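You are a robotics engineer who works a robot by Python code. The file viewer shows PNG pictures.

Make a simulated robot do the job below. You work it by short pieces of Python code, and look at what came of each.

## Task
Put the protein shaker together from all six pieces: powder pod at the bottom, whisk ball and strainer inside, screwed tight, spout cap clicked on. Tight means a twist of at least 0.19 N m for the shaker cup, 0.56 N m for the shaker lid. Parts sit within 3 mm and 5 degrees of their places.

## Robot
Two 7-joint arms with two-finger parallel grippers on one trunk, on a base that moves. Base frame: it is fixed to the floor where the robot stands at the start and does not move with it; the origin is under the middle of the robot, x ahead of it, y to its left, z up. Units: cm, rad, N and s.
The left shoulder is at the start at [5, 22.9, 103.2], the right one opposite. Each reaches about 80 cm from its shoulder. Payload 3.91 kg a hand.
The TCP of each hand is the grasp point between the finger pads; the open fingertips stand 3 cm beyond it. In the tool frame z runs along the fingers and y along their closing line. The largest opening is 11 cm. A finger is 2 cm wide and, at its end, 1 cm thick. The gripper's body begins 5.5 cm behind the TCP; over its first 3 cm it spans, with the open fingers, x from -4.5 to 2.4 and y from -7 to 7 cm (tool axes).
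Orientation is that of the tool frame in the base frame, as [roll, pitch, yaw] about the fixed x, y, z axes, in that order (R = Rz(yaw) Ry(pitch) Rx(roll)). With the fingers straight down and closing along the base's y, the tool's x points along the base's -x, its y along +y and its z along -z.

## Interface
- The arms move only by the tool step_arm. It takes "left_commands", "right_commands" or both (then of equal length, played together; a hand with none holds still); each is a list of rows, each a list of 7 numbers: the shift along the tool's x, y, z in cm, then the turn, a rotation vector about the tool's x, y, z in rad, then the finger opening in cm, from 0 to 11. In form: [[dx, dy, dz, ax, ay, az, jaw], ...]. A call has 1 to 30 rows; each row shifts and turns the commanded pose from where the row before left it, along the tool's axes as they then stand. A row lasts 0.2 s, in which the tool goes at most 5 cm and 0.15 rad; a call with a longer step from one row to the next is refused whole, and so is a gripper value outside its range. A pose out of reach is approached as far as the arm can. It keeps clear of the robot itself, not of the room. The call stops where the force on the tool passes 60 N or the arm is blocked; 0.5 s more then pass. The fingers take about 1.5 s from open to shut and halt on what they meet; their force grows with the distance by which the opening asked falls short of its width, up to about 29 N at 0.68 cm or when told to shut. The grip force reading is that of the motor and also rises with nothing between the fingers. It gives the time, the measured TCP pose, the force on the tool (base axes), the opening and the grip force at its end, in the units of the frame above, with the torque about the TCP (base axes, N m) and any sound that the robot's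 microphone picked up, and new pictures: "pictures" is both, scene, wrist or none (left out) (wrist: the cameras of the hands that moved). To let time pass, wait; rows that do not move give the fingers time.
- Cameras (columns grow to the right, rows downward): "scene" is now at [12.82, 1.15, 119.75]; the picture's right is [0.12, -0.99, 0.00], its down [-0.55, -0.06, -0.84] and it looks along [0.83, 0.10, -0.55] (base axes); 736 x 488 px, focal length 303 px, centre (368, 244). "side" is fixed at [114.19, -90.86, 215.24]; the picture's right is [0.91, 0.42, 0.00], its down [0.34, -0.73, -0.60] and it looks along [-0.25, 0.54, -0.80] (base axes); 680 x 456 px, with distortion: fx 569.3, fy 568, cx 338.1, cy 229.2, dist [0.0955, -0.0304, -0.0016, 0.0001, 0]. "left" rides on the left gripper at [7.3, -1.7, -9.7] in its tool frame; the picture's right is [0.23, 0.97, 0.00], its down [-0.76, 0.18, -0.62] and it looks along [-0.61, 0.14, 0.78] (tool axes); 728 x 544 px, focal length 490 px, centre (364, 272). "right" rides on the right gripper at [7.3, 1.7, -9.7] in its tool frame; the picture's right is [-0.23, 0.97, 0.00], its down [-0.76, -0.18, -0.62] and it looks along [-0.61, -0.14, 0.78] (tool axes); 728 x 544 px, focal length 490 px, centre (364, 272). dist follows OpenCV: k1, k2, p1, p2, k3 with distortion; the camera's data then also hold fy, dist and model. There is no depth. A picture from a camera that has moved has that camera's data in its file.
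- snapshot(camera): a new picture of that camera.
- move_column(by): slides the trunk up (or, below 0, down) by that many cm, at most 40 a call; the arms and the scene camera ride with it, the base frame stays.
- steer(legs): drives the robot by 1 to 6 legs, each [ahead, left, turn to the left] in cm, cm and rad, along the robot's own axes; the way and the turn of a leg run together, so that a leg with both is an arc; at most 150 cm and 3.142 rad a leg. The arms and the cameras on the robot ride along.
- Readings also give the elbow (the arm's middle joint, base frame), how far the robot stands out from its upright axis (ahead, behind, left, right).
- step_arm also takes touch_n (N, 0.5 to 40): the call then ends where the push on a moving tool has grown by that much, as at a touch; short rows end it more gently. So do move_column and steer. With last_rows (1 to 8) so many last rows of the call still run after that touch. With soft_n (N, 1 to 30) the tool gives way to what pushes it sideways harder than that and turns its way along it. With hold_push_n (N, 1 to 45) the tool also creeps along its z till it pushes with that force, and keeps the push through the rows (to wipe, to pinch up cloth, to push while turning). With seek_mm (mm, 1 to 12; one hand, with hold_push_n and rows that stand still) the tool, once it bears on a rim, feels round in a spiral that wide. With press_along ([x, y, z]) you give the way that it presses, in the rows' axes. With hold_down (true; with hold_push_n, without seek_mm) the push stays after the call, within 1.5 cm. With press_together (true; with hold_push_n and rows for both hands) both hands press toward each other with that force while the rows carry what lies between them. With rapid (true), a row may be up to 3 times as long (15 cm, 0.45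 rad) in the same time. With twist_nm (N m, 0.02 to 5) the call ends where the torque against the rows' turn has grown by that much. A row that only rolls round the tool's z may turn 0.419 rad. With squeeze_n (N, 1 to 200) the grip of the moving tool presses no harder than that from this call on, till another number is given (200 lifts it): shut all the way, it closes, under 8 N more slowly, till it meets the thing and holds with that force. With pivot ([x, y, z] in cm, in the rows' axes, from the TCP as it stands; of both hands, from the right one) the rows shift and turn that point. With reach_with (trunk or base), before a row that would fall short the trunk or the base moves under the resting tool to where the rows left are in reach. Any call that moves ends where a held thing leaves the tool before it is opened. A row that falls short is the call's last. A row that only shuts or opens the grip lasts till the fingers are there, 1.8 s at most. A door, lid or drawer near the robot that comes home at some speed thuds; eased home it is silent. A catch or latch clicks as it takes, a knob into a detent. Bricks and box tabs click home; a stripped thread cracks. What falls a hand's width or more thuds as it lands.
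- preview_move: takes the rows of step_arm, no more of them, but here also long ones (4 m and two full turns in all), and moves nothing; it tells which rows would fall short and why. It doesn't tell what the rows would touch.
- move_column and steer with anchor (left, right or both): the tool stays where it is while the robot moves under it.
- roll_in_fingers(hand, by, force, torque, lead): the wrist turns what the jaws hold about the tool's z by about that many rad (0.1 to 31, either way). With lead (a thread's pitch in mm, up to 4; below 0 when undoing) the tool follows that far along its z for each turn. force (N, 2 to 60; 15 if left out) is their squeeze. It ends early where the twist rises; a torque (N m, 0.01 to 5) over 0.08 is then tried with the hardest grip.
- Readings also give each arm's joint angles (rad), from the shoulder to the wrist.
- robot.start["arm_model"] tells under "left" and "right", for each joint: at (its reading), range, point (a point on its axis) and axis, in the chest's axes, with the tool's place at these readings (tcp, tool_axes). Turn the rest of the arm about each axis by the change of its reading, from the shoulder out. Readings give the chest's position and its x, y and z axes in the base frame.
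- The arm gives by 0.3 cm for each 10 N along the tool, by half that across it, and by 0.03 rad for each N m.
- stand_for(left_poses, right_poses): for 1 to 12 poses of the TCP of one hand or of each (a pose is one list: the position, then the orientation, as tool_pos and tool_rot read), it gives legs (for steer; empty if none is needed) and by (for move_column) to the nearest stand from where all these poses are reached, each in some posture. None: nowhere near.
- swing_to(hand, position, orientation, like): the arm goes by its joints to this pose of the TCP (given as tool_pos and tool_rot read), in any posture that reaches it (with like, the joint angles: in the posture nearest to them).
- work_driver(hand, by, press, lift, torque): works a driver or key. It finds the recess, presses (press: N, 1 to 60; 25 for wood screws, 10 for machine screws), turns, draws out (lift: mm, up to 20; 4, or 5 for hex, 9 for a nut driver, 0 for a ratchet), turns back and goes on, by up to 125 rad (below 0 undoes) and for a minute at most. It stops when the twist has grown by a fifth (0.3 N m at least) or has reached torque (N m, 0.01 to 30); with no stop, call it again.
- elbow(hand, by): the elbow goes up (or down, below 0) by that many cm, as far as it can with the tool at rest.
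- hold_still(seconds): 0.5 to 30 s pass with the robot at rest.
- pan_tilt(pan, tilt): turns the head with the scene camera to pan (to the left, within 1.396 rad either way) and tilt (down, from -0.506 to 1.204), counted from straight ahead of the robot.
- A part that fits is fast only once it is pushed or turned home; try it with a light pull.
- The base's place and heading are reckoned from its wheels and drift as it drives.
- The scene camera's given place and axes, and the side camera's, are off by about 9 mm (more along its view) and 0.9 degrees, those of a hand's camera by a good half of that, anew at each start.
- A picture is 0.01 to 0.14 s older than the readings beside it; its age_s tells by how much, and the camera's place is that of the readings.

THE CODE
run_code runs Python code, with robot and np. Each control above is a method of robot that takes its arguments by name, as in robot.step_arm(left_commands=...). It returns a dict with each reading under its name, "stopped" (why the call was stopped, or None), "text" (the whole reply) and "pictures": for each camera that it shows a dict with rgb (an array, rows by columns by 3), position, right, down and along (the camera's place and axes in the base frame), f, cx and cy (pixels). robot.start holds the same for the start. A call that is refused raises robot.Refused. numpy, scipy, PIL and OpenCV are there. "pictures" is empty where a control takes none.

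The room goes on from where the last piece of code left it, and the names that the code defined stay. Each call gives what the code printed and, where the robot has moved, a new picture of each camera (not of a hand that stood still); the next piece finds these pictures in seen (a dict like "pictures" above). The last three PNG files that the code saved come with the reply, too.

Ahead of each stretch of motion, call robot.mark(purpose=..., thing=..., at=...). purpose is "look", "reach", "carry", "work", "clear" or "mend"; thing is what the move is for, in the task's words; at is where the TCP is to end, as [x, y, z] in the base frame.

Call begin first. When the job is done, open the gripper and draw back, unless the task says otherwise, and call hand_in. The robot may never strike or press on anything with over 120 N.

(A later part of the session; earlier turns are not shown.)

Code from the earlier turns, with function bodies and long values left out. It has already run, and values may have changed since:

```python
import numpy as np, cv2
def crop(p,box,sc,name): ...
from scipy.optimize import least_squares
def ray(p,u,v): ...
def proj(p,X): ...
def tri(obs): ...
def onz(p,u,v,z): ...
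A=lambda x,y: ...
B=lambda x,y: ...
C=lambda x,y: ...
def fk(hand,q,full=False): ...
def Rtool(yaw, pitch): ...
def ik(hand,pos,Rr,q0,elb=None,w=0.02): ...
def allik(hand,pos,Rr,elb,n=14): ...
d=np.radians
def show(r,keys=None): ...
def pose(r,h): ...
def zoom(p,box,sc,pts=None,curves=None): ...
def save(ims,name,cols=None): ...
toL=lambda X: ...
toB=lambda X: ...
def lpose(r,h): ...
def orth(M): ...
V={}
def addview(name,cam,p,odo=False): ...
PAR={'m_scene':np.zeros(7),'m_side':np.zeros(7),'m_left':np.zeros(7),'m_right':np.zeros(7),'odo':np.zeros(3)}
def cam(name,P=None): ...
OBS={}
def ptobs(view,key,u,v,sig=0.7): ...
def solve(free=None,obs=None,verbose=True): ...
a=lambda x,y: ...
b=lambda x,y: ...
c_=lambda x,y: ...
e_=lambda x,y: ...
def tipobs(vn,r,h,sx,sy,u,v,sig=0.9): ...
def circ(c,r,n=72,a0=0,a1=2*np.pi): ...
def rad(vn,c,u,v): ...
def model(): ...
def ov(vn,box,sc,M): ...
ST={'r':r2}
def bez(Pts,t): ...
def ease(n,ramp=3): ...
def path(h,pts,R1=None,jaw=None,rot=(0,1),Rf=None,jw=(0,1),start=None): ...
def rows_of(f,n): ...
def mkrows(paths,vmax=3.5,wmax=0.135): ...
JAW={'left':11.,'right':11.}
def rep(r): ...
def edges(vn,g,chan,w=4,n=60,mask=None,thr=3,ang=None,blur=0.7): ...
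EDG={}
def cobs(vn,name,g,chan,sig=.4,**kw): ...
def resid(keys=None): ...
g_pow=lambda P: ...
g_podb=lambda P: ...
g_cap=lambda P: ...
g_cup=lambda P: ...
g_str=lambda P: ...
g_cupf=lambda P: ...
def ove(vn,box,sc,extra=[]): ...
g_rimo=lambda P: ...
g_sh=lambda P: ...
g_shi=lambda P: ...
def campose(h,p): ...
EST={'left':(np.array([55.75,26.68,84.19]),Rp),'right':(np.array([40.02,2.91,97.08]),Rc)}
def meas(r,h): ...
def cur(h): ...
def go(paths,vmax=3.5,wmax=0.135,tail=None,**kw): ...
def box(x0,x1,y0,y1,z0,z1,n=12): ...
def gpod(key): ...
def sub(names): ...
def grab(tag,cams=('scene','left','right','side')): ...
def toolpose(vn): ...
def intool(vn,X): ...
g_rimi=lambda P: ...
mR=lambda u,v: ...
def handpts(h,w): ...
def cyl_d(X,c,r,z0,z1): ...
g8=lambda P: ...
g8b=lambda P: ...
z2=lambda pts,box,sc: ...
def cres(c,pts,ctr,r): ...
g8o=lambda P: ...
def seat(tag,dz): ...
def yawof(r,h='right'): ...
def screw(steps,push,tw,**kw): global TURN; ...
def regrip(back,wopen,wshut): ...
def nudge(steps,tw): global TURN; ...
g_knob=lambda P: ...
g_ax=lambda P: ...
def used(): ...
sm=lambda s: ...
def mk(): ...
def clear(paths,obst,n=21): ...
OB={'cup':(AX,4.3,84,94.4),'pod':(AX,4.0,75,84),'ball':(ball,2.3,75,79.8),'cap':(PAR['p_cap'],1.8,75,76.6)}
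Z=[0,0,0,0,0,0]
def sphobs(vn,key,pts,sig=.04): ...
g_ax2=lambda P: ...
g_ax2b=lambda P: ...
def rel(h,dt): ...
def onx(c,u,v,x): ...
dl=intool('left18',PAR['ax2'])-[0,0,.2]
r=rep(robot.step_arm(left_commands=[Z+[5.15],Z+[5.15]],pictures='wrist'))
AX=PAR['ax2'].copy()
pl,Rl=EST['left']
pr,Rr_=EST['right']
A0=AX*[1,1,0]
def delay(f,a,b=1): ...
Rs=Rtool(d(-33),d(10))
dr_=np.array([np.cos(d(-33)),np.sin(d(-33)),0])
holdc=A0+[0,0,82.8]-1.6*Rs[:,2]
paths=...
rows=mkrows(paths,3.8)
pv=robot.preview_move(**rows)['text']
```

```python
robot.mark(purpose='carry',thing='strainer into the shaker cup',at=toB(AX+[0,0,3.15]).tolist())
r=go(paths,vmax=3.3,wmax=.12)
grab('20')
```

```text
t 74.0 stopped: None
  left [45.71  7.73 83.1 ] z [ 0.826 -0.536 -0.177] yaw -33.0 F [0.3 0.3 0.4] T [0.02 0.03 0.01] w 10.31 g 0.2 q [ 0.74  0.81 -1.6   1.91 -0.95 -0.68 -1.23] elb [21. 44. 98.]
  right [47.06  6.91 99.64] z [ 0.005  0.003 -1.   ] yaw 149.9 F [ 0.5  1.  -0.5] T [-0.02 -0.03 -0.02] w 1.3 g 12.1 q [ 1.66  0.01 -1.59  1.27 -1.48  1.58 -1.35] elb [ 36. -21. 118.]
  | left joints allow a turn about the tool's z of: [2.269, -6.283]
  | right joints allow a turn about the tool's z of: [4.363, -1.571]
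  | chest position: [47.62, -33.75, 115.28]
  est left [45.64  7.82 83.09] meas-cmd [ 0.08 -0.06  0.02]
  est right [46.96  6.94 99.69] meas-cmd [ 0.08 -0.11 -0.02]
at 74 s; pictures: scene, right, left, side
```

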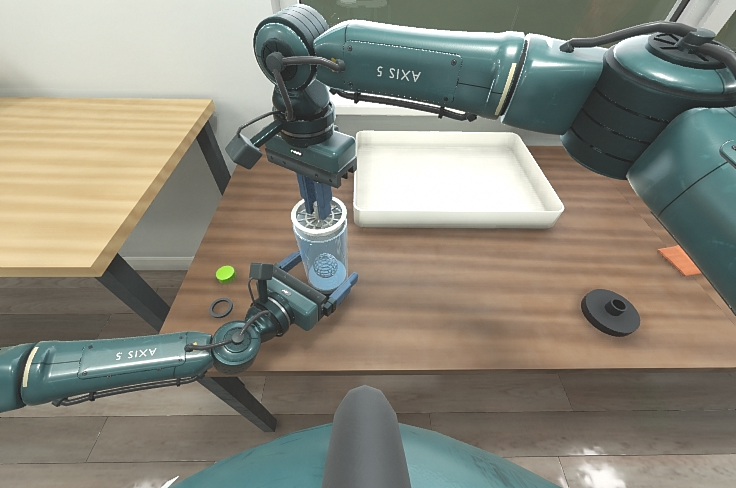

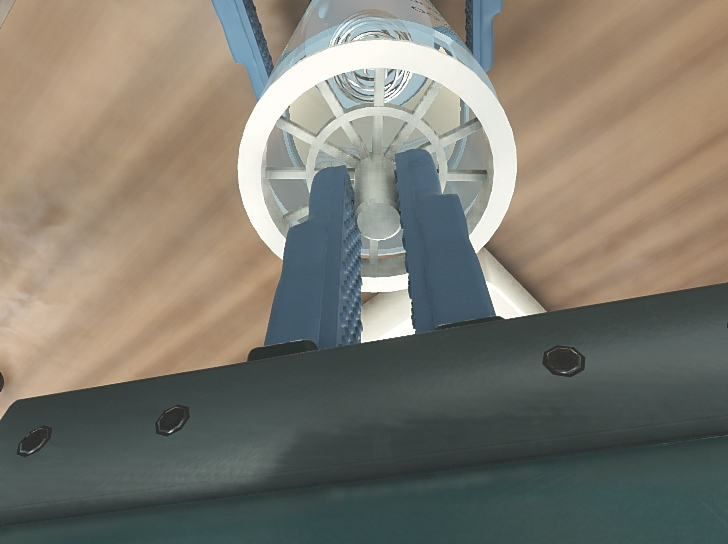

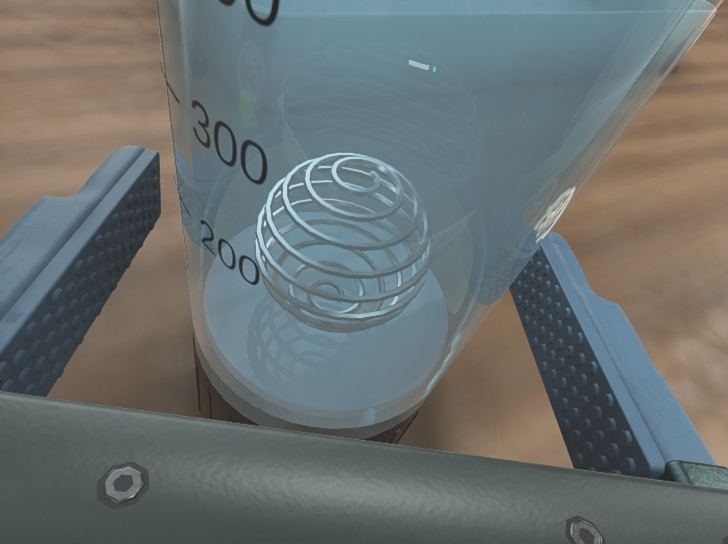

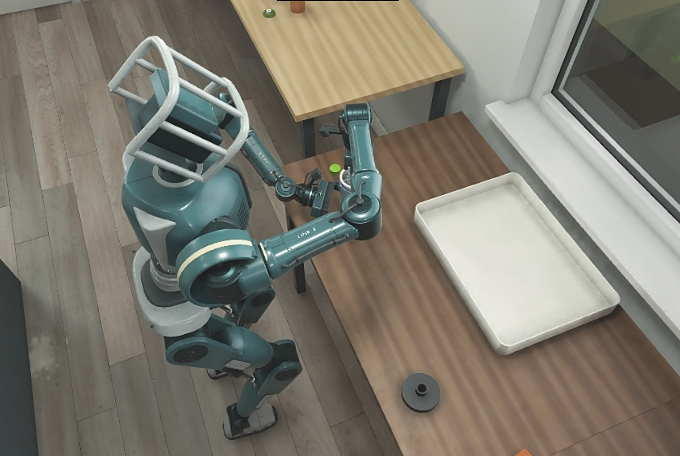

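```python
def fitc(vn,init,r,chan,ws=(6,3),z=None,**kw):
    PAR['tmp']=np.array(init,float);g=lambda P:(P['tmp'],r)
    for w in ws:
        cobs(vn,'tmp',g,chan,w=w,**kw);o={1:OBS[vn,'tmp']}
        if z is not None:o[2]=(None,lambda P,c:np.array([(P['tmp'][2]-z)/.005]))
        solve(['tmp'],o,verbose=False)
    resid([(vn,'tmp')]);del OBS[vn,'tmp'];X=PAR.pop('tmp');Q,_,s=EDG.pop((vn,'tmp'));EDG[vn,'f%d'%len(EDG)]=(Q,lambda P:(X,r),s)
    return X
cf=fitc('left20',[*AX[:2],80.35],3.88,[0,0,1],thr=2,ang=(-80,80));print(cf,intool('left20',cf+[0,0,2.45]))
dy=float(intool('left20',cf+[0,0,2.45])[1]);assert abs(dy)<.3
robot.mark(purpose='reach',thing='shaker cup, to hold it',at=toB(holdc).tolist())
r=rep(robot.step_arm(left_commands=[[0,dy,0,0,0,0,9.6],Z+[6.9]],squeeze_n=200));JAW['left']=6.9
grab('21')
p,Rr=toolpose('right21')
sc_=fitc('right21',p+Rr@[.05,0,2.95],PAR['strr'][0],[1,0,0],ws=(3,),thr=8,mask=lambda u,v:v<245)
print(sc_,intool('right21',sc_))
save([ove('right21',(225,0,530,300),4,[circ(AX,4.286),circ(AX,4.09)])],'a.png');save([zoom(V['right21'],(225,0,530,300),4)],'b.png')
save([ov('scene21',(280,185,360,265),9,[circ(AX,4.286),circ(sc_,4.2)]),zoom(V['scene21'],(280,185,360,265),9)],'c.png')
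```

```text
('left20', 'tmp') 46 mean 0.11 rms 1.16
[47.06942466  7.05774564 80.15221611] [-0.14143122 -0.04948009  1.67844615]
t 75.2 stopped: None
  left [45.7   7.85 83.15] z [ 0.826 -0.537 -0.172] yaw -33.1 F [ 1.1  0.4 -0.6] T [ 0.   -0.08 -0.03] w 7.88 g 28.1 q [ 0.73  0.81 -1.59  1.91 -0.96 -0.68 -1.22] elb [20. 44. 98.]
  right [47.06  6.91 99.66] z [ 0.005  0.003 -1.   ] yaw 149.9 F [0.6 0.  0. ] T [-0.02  0.04  0.  ] w 1.3 g 11.2 q [ 1.66  0.01 -1.59  1.27 -1.48  1.58 -1.35] elb [ 36. -21. 118.]
  | left joints allow a turn about the tool's z of: [2.269, -6.283]
  | chest position: [47.61, -33.74, 115.28]
('right21', 'tmp') 38 mean -0.00 rms 0.28
[46.98789317  6.87126853 96.79496248] [0.02959388 0.00999981 2.94919103]
at 75 s; pictures: scene, left, side, a.png, b.png, c.png
```

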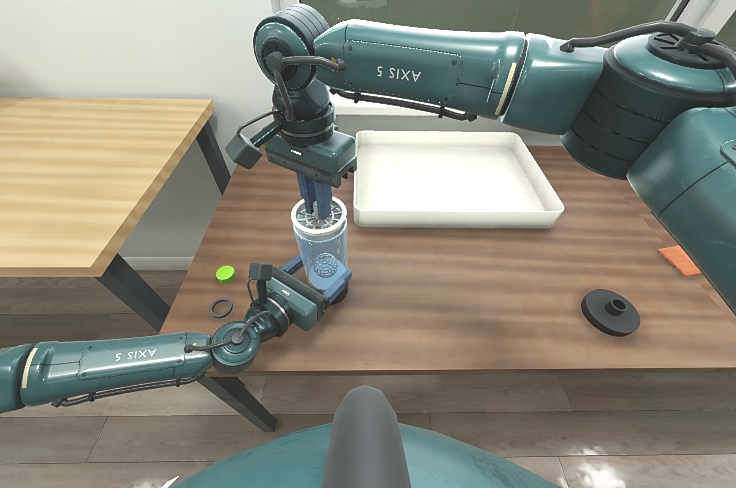

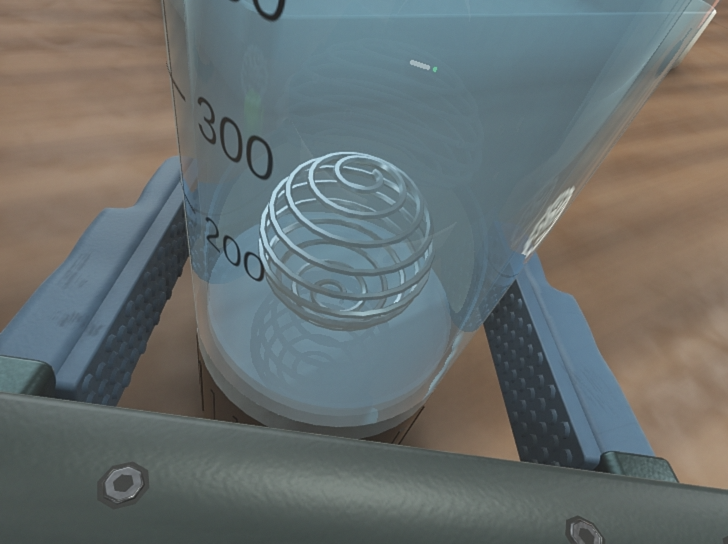

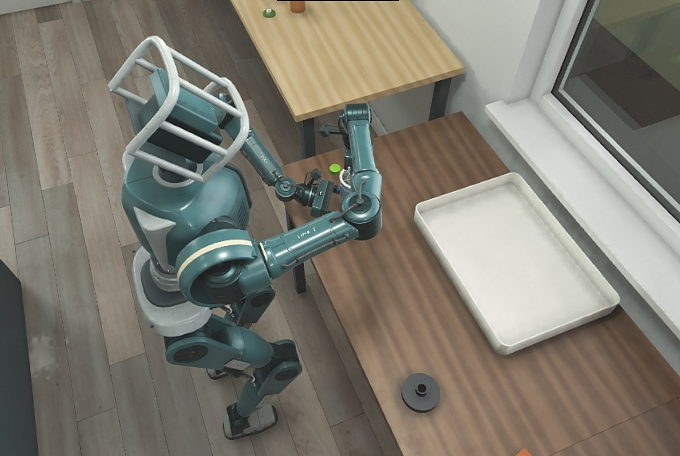

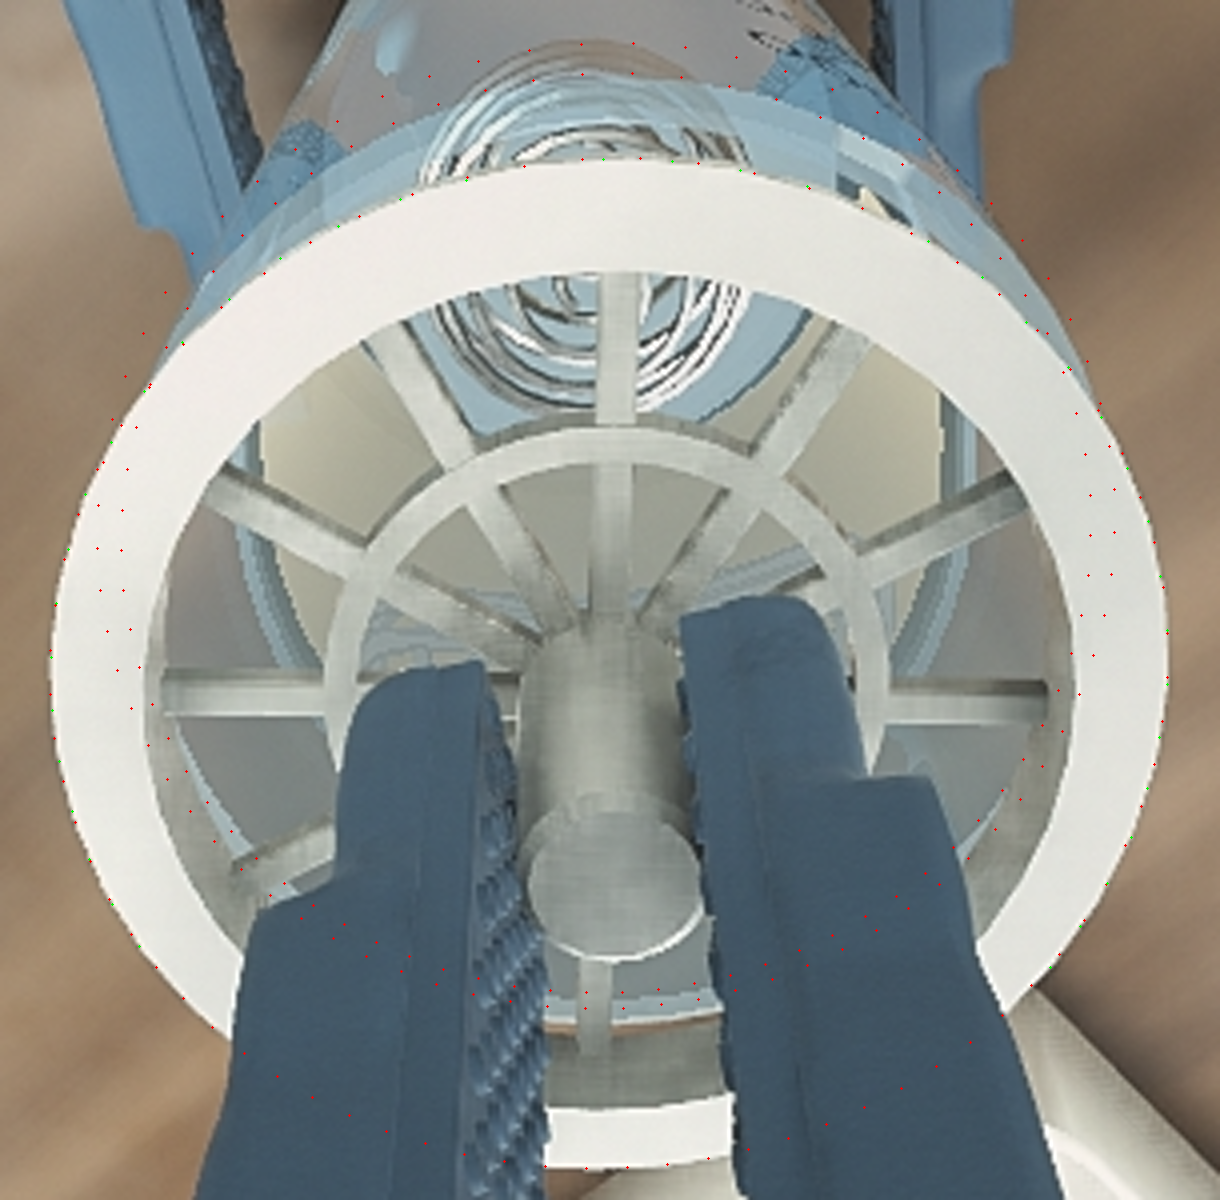

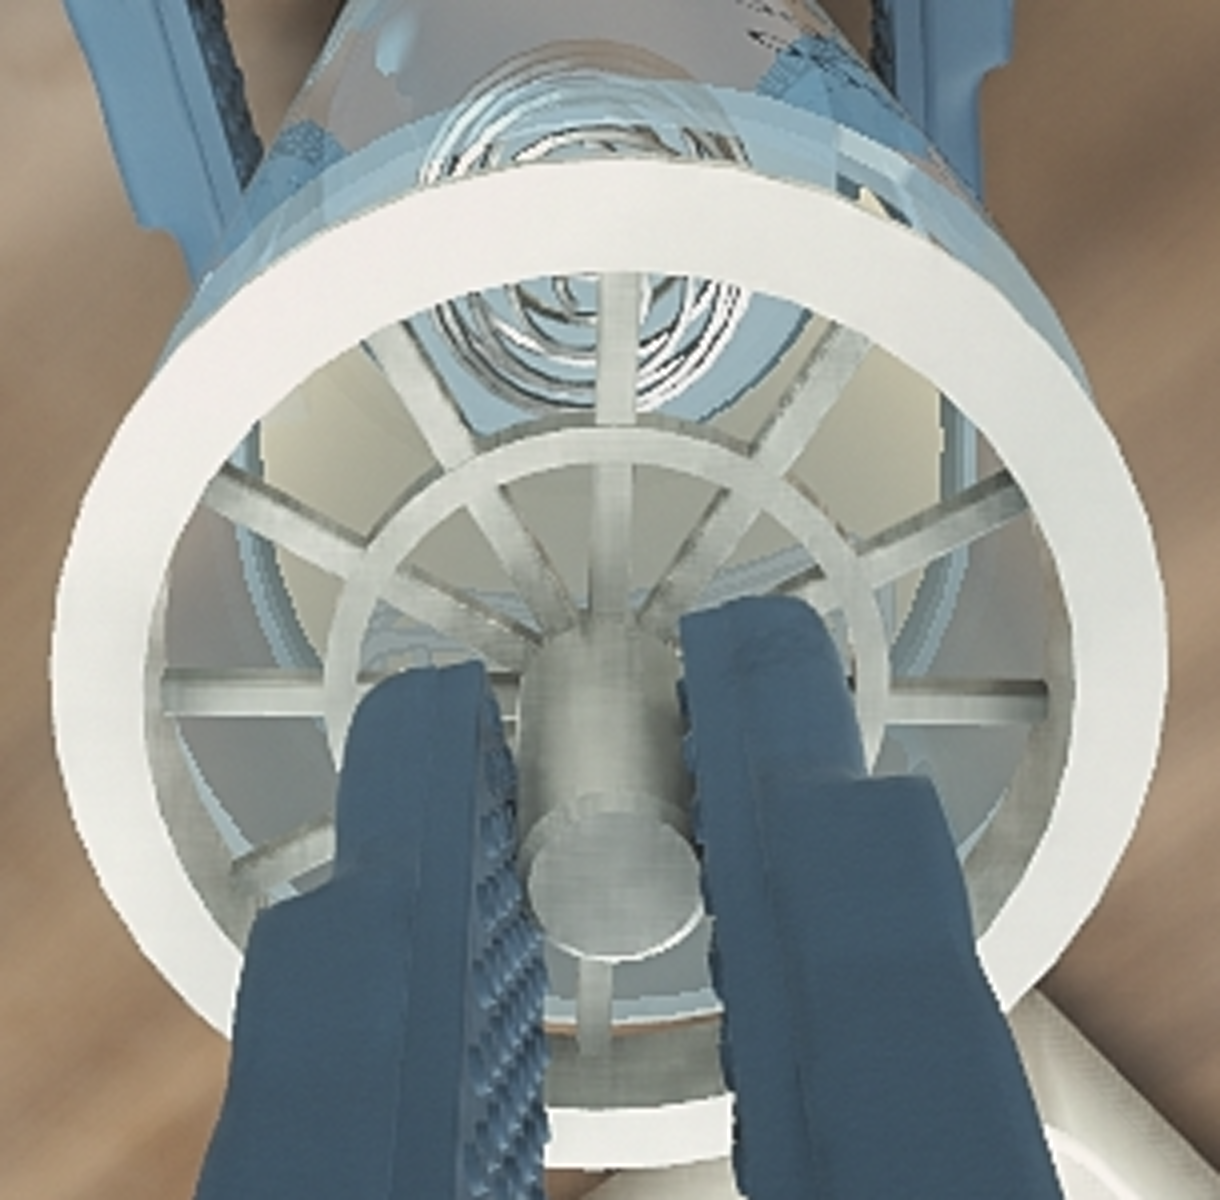

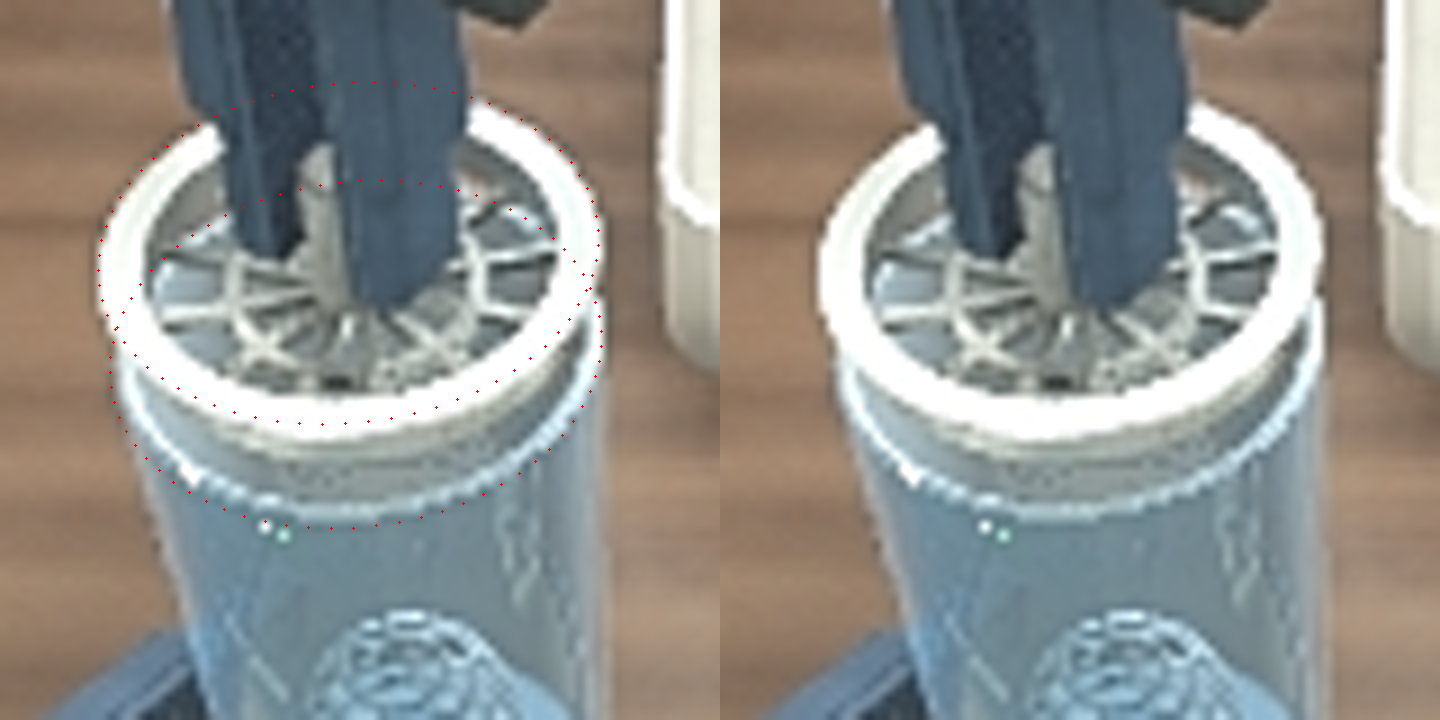

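```python
c21=cam('right21')
outer=z2([(160,368),(210,280),(330,173),(420,122),(650,77),(760,97),(850,128),(990,225),(1060,322),(660,1022),(560,1020)],(225,0),4);inner=z2([(660,997),(560,996),(215,805)],(225,0),4)
s=least_squares(lambda x:cres(c21,outer,x,4.286)+cres(c21,inner,x,4.09),AX,loss='cauchy',f_scale=.03);print(s.x,s.fun.round(2))
rim=fitc('right21',s.x,4.286,[-.5,0,1],ws=(2,),thr=3,mask=lambda u,v:v<90 and not 325<u<415)
print(rim,'cup - strainer',s.x-sc_,intool('right21',s.x))
a1=fitc('scene21',AX,4.286,[0,0,1],ws=(1.5,),z=94.42,thr=4,ang=(-95,95));a2=fitc('scene21',sc_,4.2,[0,0,1],ws=(1.5,),z=96.7,thr=8,ang=(70,290),mask=lambda u,v:not 302<u<334)
print(a1,a2,a1-a2)
```

```text
[47.18927658  6.88907481 94.28597881] [ 0.    0.02 -0.01 -0.    0.01 -0.01 -0.    0.01 -0.01  0.04  0.01 -0.07
 -0.09 -0.01]
('right21', 'tmp') 9 mean -0.01 rms 0.24
[47.12950943  6.89164555 94.50139913] cup - strainer [ 0.20138341  0.01780627 -2.50898367] [-0.12495452  0.1163167   5.45930715]
('scene21', 'tmp') 54 mean 0.03 rms 0.16
('scene21', 'tmp') 40 mean -0.14 rms 0.19
[47.12280687  6.92578226 94.41996997] [46.96310932  6.85825726 96.70013805] [ 0.15969755  0.067525   -2.28016809]
at 75 s; pictures: none, as the robot has not moved
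```

```python
pr,Rr_=EST['right'];print(Rr_[:,2],toolpose('right21')[1][:,2],toolpose('right17')[1][:,2])
robot.mark(purpose='carry',thing='strainer into the shaker cup',at=toB(pr+[.17,.04,-2.1]).tolist())
o=Rr_.T@[.17,.04,0]
rows=[[*(o*.6+Rr_.T@[0,0,-.25]),0,0,0,0],[*(o*.4+Rr_.T@[0,0,-.35]),0,0,0,0]]+[[*(Rr_.T@[0,0,-s]),0,0,0,0] for s in(.35,.3,.25,.2,.15,.12,.12,.12,.12,.12,.12,.12,.12)]
r=rep(robot.step_arm(right_commands=rows,touch_n=2.5,pictures='wrist'))
grab('22')
save([zoom(V['scene22'],(280,185,360,265),9),zoom(V['right22'],(215,0,540,310),3)],'a.png')
```

```text
[ 0.00276449  0.00101228 -0.99999567] [ 0.00571436  0.0014113  -0.99998268] [-3.68044274e-03 -5.44608172e-04 -9.99993079e-01]
t 76.8 stopped: stopped in row 5 (right hand): the force on the tool changed by as much as was asked; the commanded pose now lies on the row's line, as far along as the tool got
  left [45.69  7.85 83.15] z [ 0.826 -0.537 -0.172] yaw -33.1 F [ 0.1 -0.1  0.1] T [-0.01 -0.02  0.01] w 7.88 g 28.6 q [ 0.73  0.81 -1.59  1.91 -0.96 -0.68 -1.22] elb [20. 44. 98.]
  right [47.24  6.99 98.58] z [ 0.005  0.004 -1.   ] yaw 149.9 F [ 0.3 -0.1  0.2] T [-0.   -0.01  0.  ] w 1.3 g 11.3 q [ 1.65  0.   -1.6   1.26 -1.49  1.56 -1.36] elb [ 36. -21. 117.]
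  | right joints allow a turn about the tool's z of: [4.363, -1.571]
  | chest position: [47.61, -33.75, 115.28]
  | stopped in row 5 (right hand): the force on the tool changed by as much as was asked; the commanded pose now lies on the row's line, as far along as the tool got
at 77 s; pictures: scene, right, side, a.png
```

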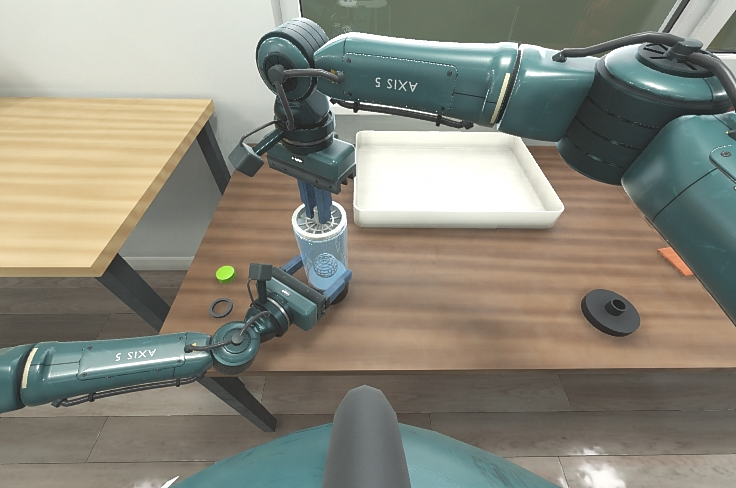

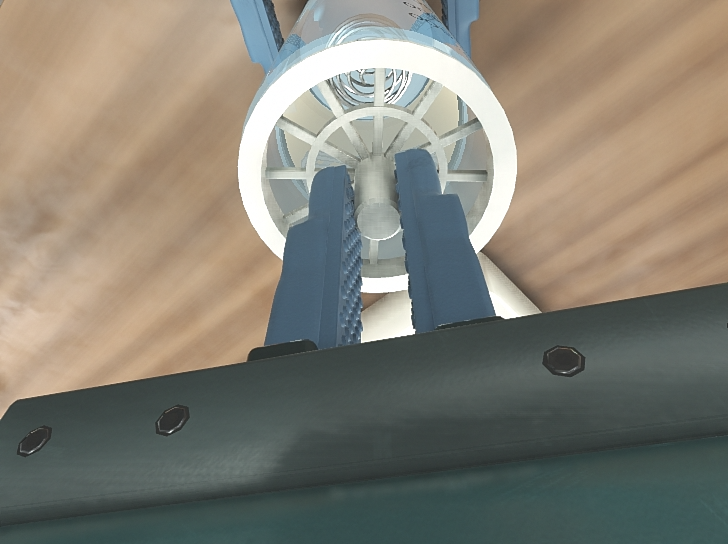

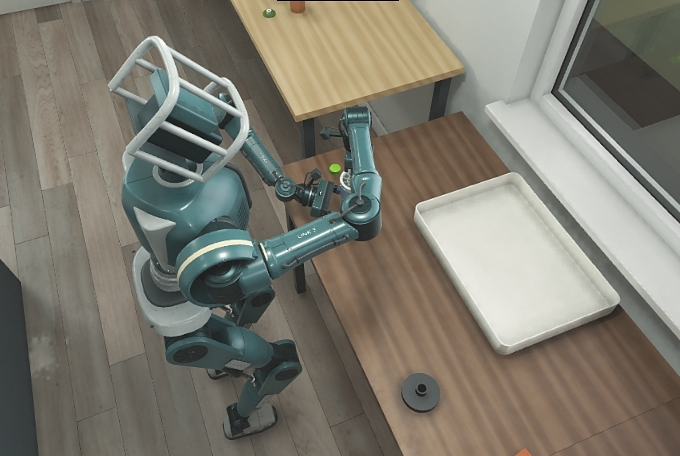

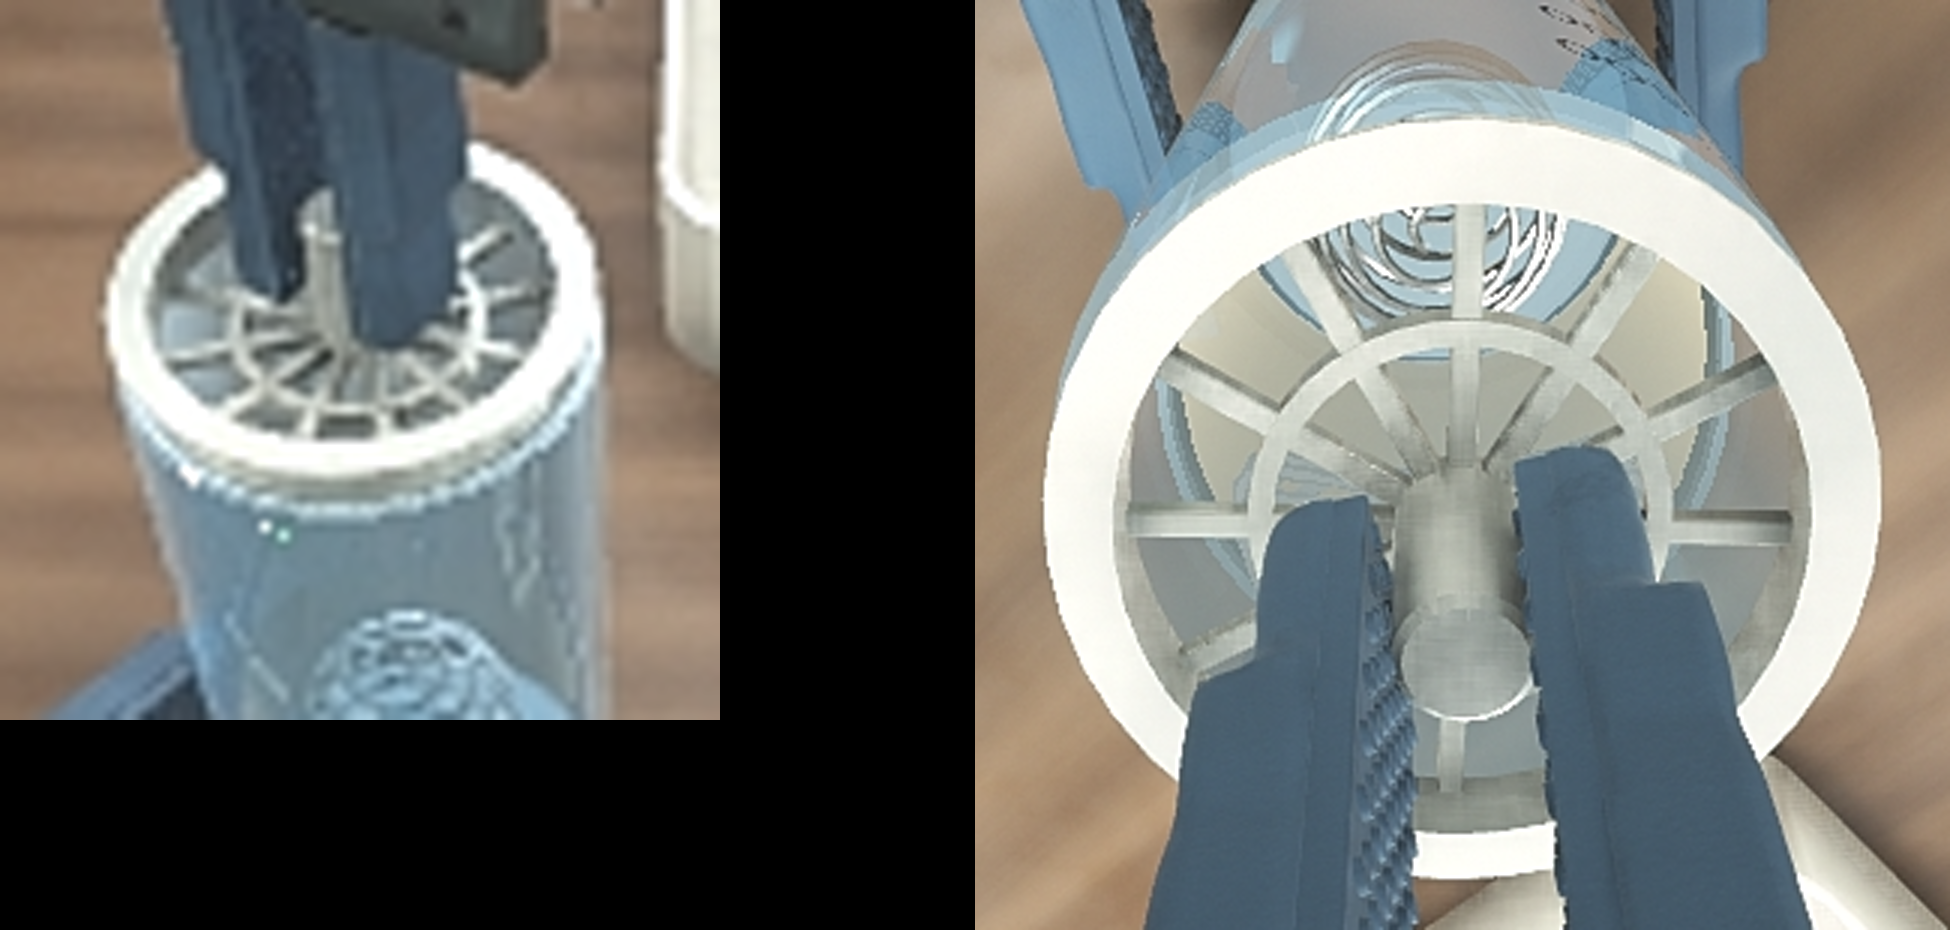

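```python
p,Rr=toolpose('right22')
sc2=fitc('right22',p+Rr@[.03,0,2.95],PAR['strr'][0],[1,0,0],ws=(3,),thr=8,mask=lambda u,v:v<245)
for dz in(1.1,1.2,1.3):
    rim=fitc('right22',sc2-[0,0,dz],4.286,[-.5,0,1],ws=(4,2),z=sc2[2]-dz,thr=3,n=120,mask=lambda u,v:(v<125 if u<380 else v<80) and not 325<u<415)
    print(dz,'cup - strainer',(rim-sc2).round(3))
print(intool('right22',sc2))
a1=fitc('scene22',[47.12,6.92,94.42],4.286,[0,0,1],ws=(1.2,),z=94.42,thr=4,ang=(-80,80));a2=fitc('scene22',[47.14,6.9,95.62],4.2,[0,0,1],ws=(1.5,),z=95.62,thr=8,ang=(80,280),mask=lambda u,v:not 302<u<334)
print(a1,a2,a1-a2)
save([ove('right22',(225,0,530,300),4)],'a.png')
```

```text
('right22', 'tmp') 40 mean -0.01 rms 0.34
('right22', 'tmp') 22 mean 0.04 rms 0.52
1.1 cup - strainer [-0.028 -0.074 -1.101]
('right22', 'tmp') 21 mean 0.02 rms 0.23
1.2 cup - strainer [-0.018 -0.084 -1.2  ]
('right22', 'tmp') 21 mean -0.02 rms 0.22
1.3 cup - strainer [-0.011 -0.095 -1.3  ]
[0.02776849 0.01377415 2.94305968]
('scene22', 'tmp') 60 mean 0.01 rms 0.18
('scene22', 'tmp') 38 mean -0.03 rms 0.09
[47.13439983  6.9322038  94.41999038] [47.11772294  6.96756777 95.6200299 ] [ 0.01667689 -0.03536396 -1.20003953]
at 77 s; pictures: a.png
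```

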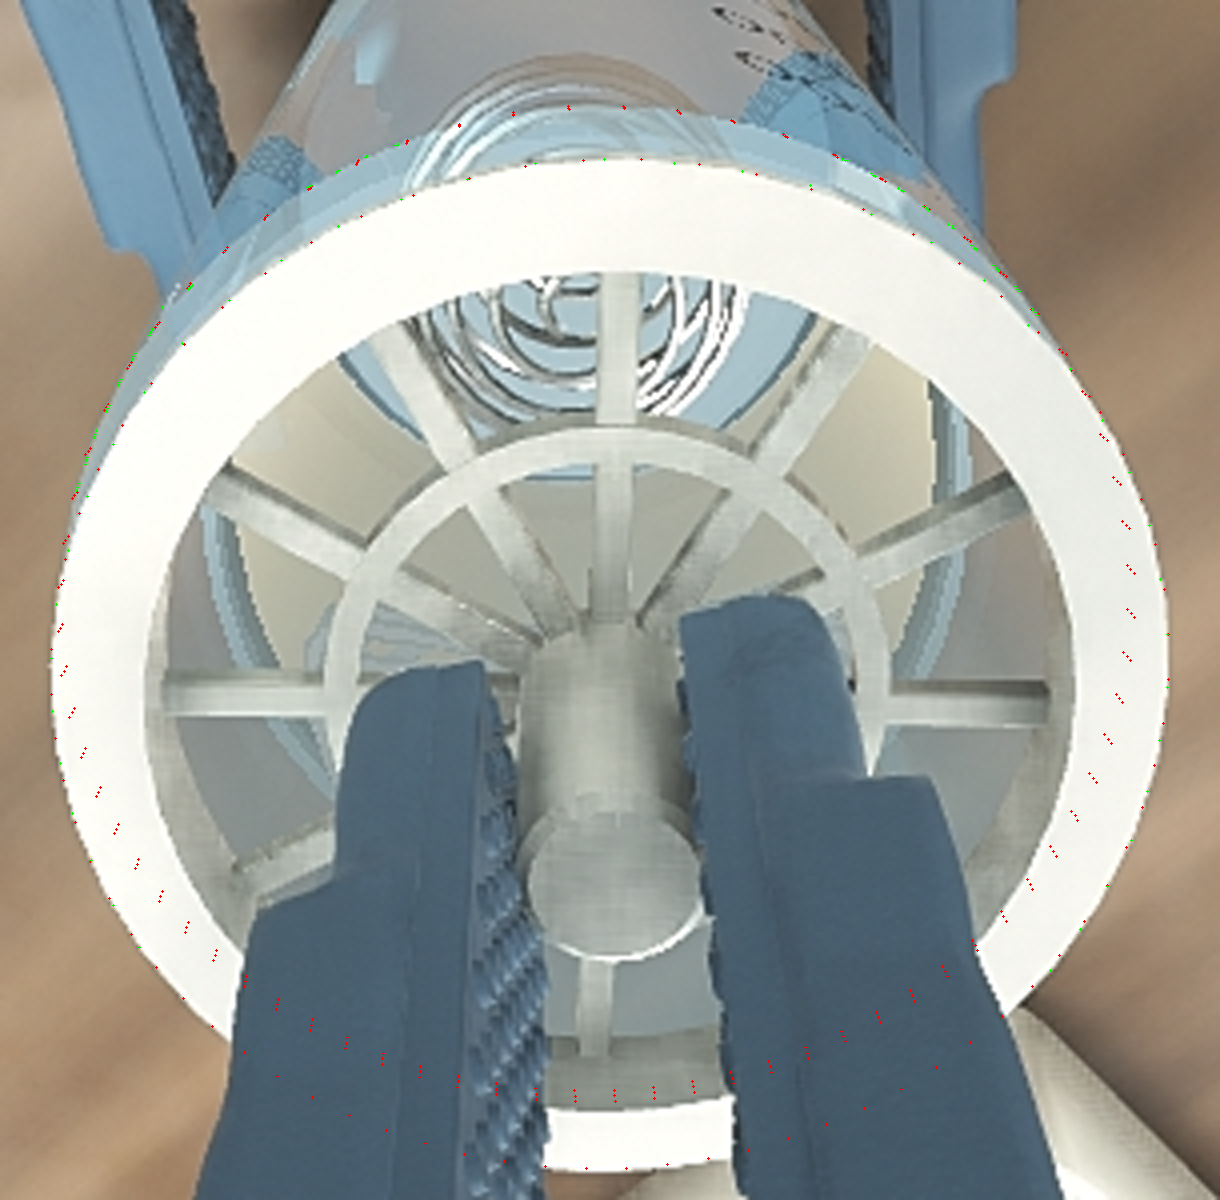

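```python
rows=[[*(Rr_.T@[-.015,-.085,.02]),0,0,0,0]]+[[*(Rr_.T@[0,0,-s]),0,0,0,0] for s in(.06,.12,.15,.18,.18,.15,.12,.12,.12,.12,.12)]
r=rep(robot.step_arm(right_commands=rows,touch_n=3,pictures='wrist'))
grab('23')
save([zoom(V['scene23'],(280,185,360,265),9),zoom(V['right23'],(215,0,540,310),3)],'a.png')
```

```text
t 78.2 stopped: stopped in row 5 (right hand): the force on the tool changed by as much as was asked; the commanded pose now lies on the row's line, as far along as the tool got
  left [45.7   7.83 83.16] z [ 0.824 -0.54  -0.174] yaw -33.3 F [-0.1 -1.1 -0.1] T [ 0.05 -0.02  0.04] w 7.88 g 27.9 q [ 0.73  0.81 -1.6   1.91 -0.96 -0.68 -1.23] elb [20. 44. 98.]
  right [47.12  6.84 98.53] z [ 0.005  0.004 -1.   ] yaw 149.9 F [0.3 1.3 0.4] T [ 0.04  0.01 -0.01] w 1.3 g 11.9 q [ 1.65  0.01 -1.6   1.27 -1.49  1.56 -1.36] elb [ 36. -21. 118.]
  | right joints allow a turn about the tool's z of: [4.363, -1.571]
  | chest position: [47.61, -33.75, 115.28]
  | stopped in row 5 (right hand): the force on the tool changed by as much as was asked; the commanded pose now lies on the row's line, as far along as the tool got
at 78 s; pictures: scene, side, a.png
```

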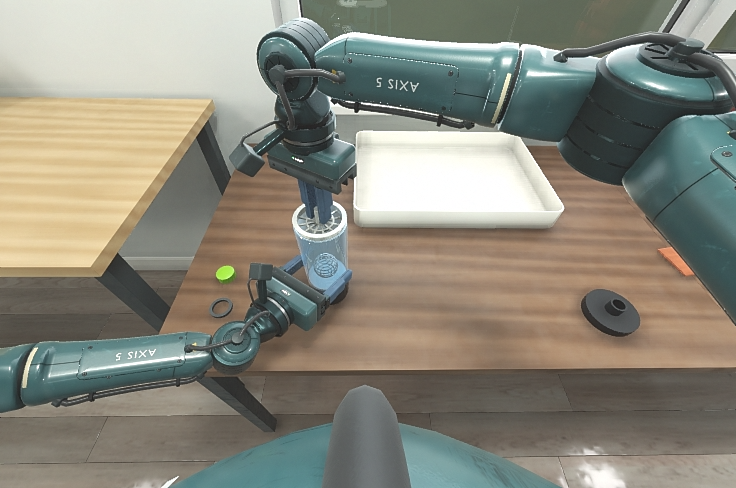

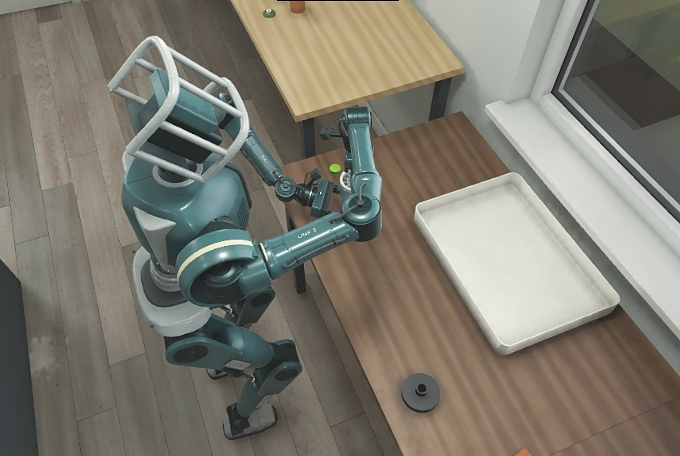

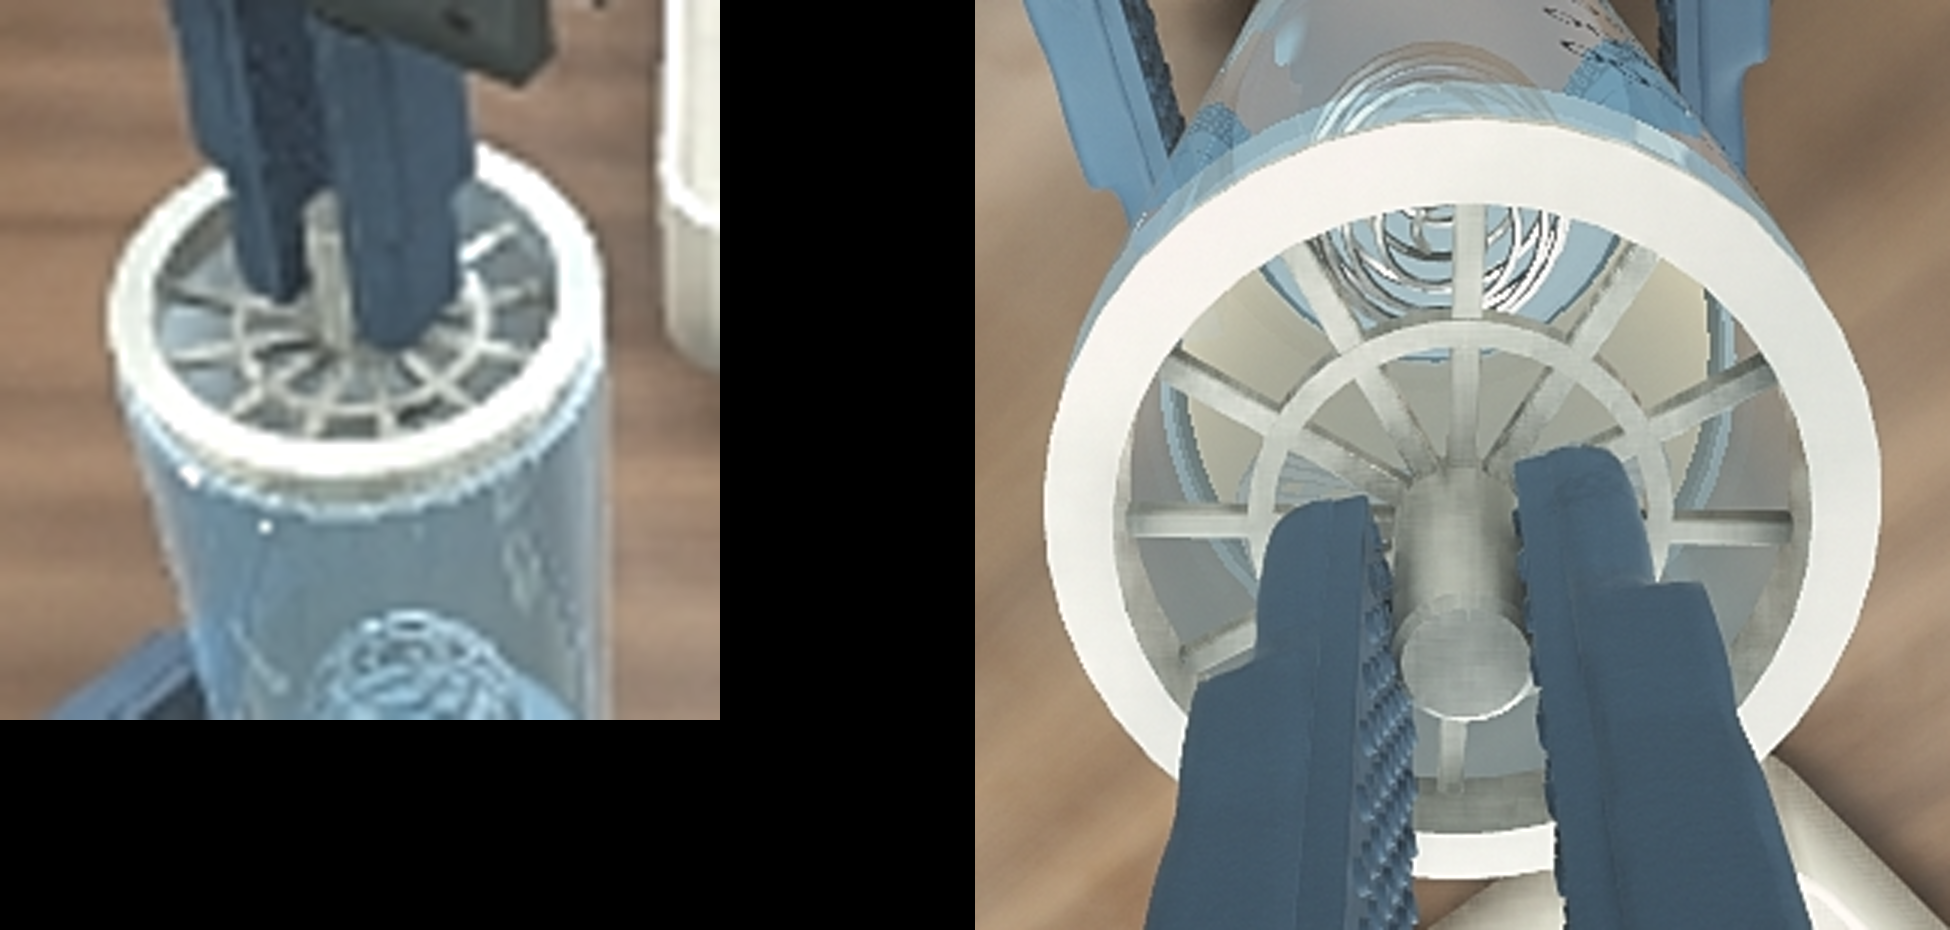

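```python
robot.mark(purpose='work',thing='press the strainer home',at=toB([47.15,6.9,97.55]).tolist())
rows=[[*(Rr_.T@[0,.04,-.1]),0,0,0,0]]+[[*(Rr_.T@[0,0,-.13]),0,0,0,0]]*12
r=rep(robot.step_arm(right_commands=rows,touch_n=12,squeeze_n=25,pictures='wrist'))
grab('24')
save([zoom(V['scene24'],(280,185,360,265),9),zoom(V['right24'],(215,0,540,310),3)],'a.png')
```

```text
t 80.3 stopped: stopped in row 8 (right hand): the force on the tool changed by as much as was asked; the commanded pose now lies on the row's line, as far along as the tool got
  left [45.72  7.83 83.17] z [ 0.827 -0.535 -0.174] yaw -33.0 F [ 0.2  0.7 -0.2] T [ 0.01 -0.03  0.02] w 7.88 g 27.6 q [ 0.73  0.81 -1.59  1.91 -0.96 -0.69 -1.22] elb [20. 44. 98.]
  right [47.07  7.03 98.49] z [ 0.004  0.004 -1.   ] yaw 149.8 F [ 0.2 -0.9  0.7] T [-0.04 -0.02  0.  ] w 1.27 g 29.5 q [ 1.64  0.   -1.6   1.26 -1.49  1.56 -1.36] elb [ 36. -21. 118.]
  | right joints allow a turn about the tool's z of: [4.363, -1.571]
  | chest position: [47.61, -33.76, 115.27]
  | stopped in row 8 (right hand): the force on the tool changed by as much as was asked; the commanded pose now lies on the row's line, as far along as the tool got
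at 80 s; pictures: scene, side, a.png
```

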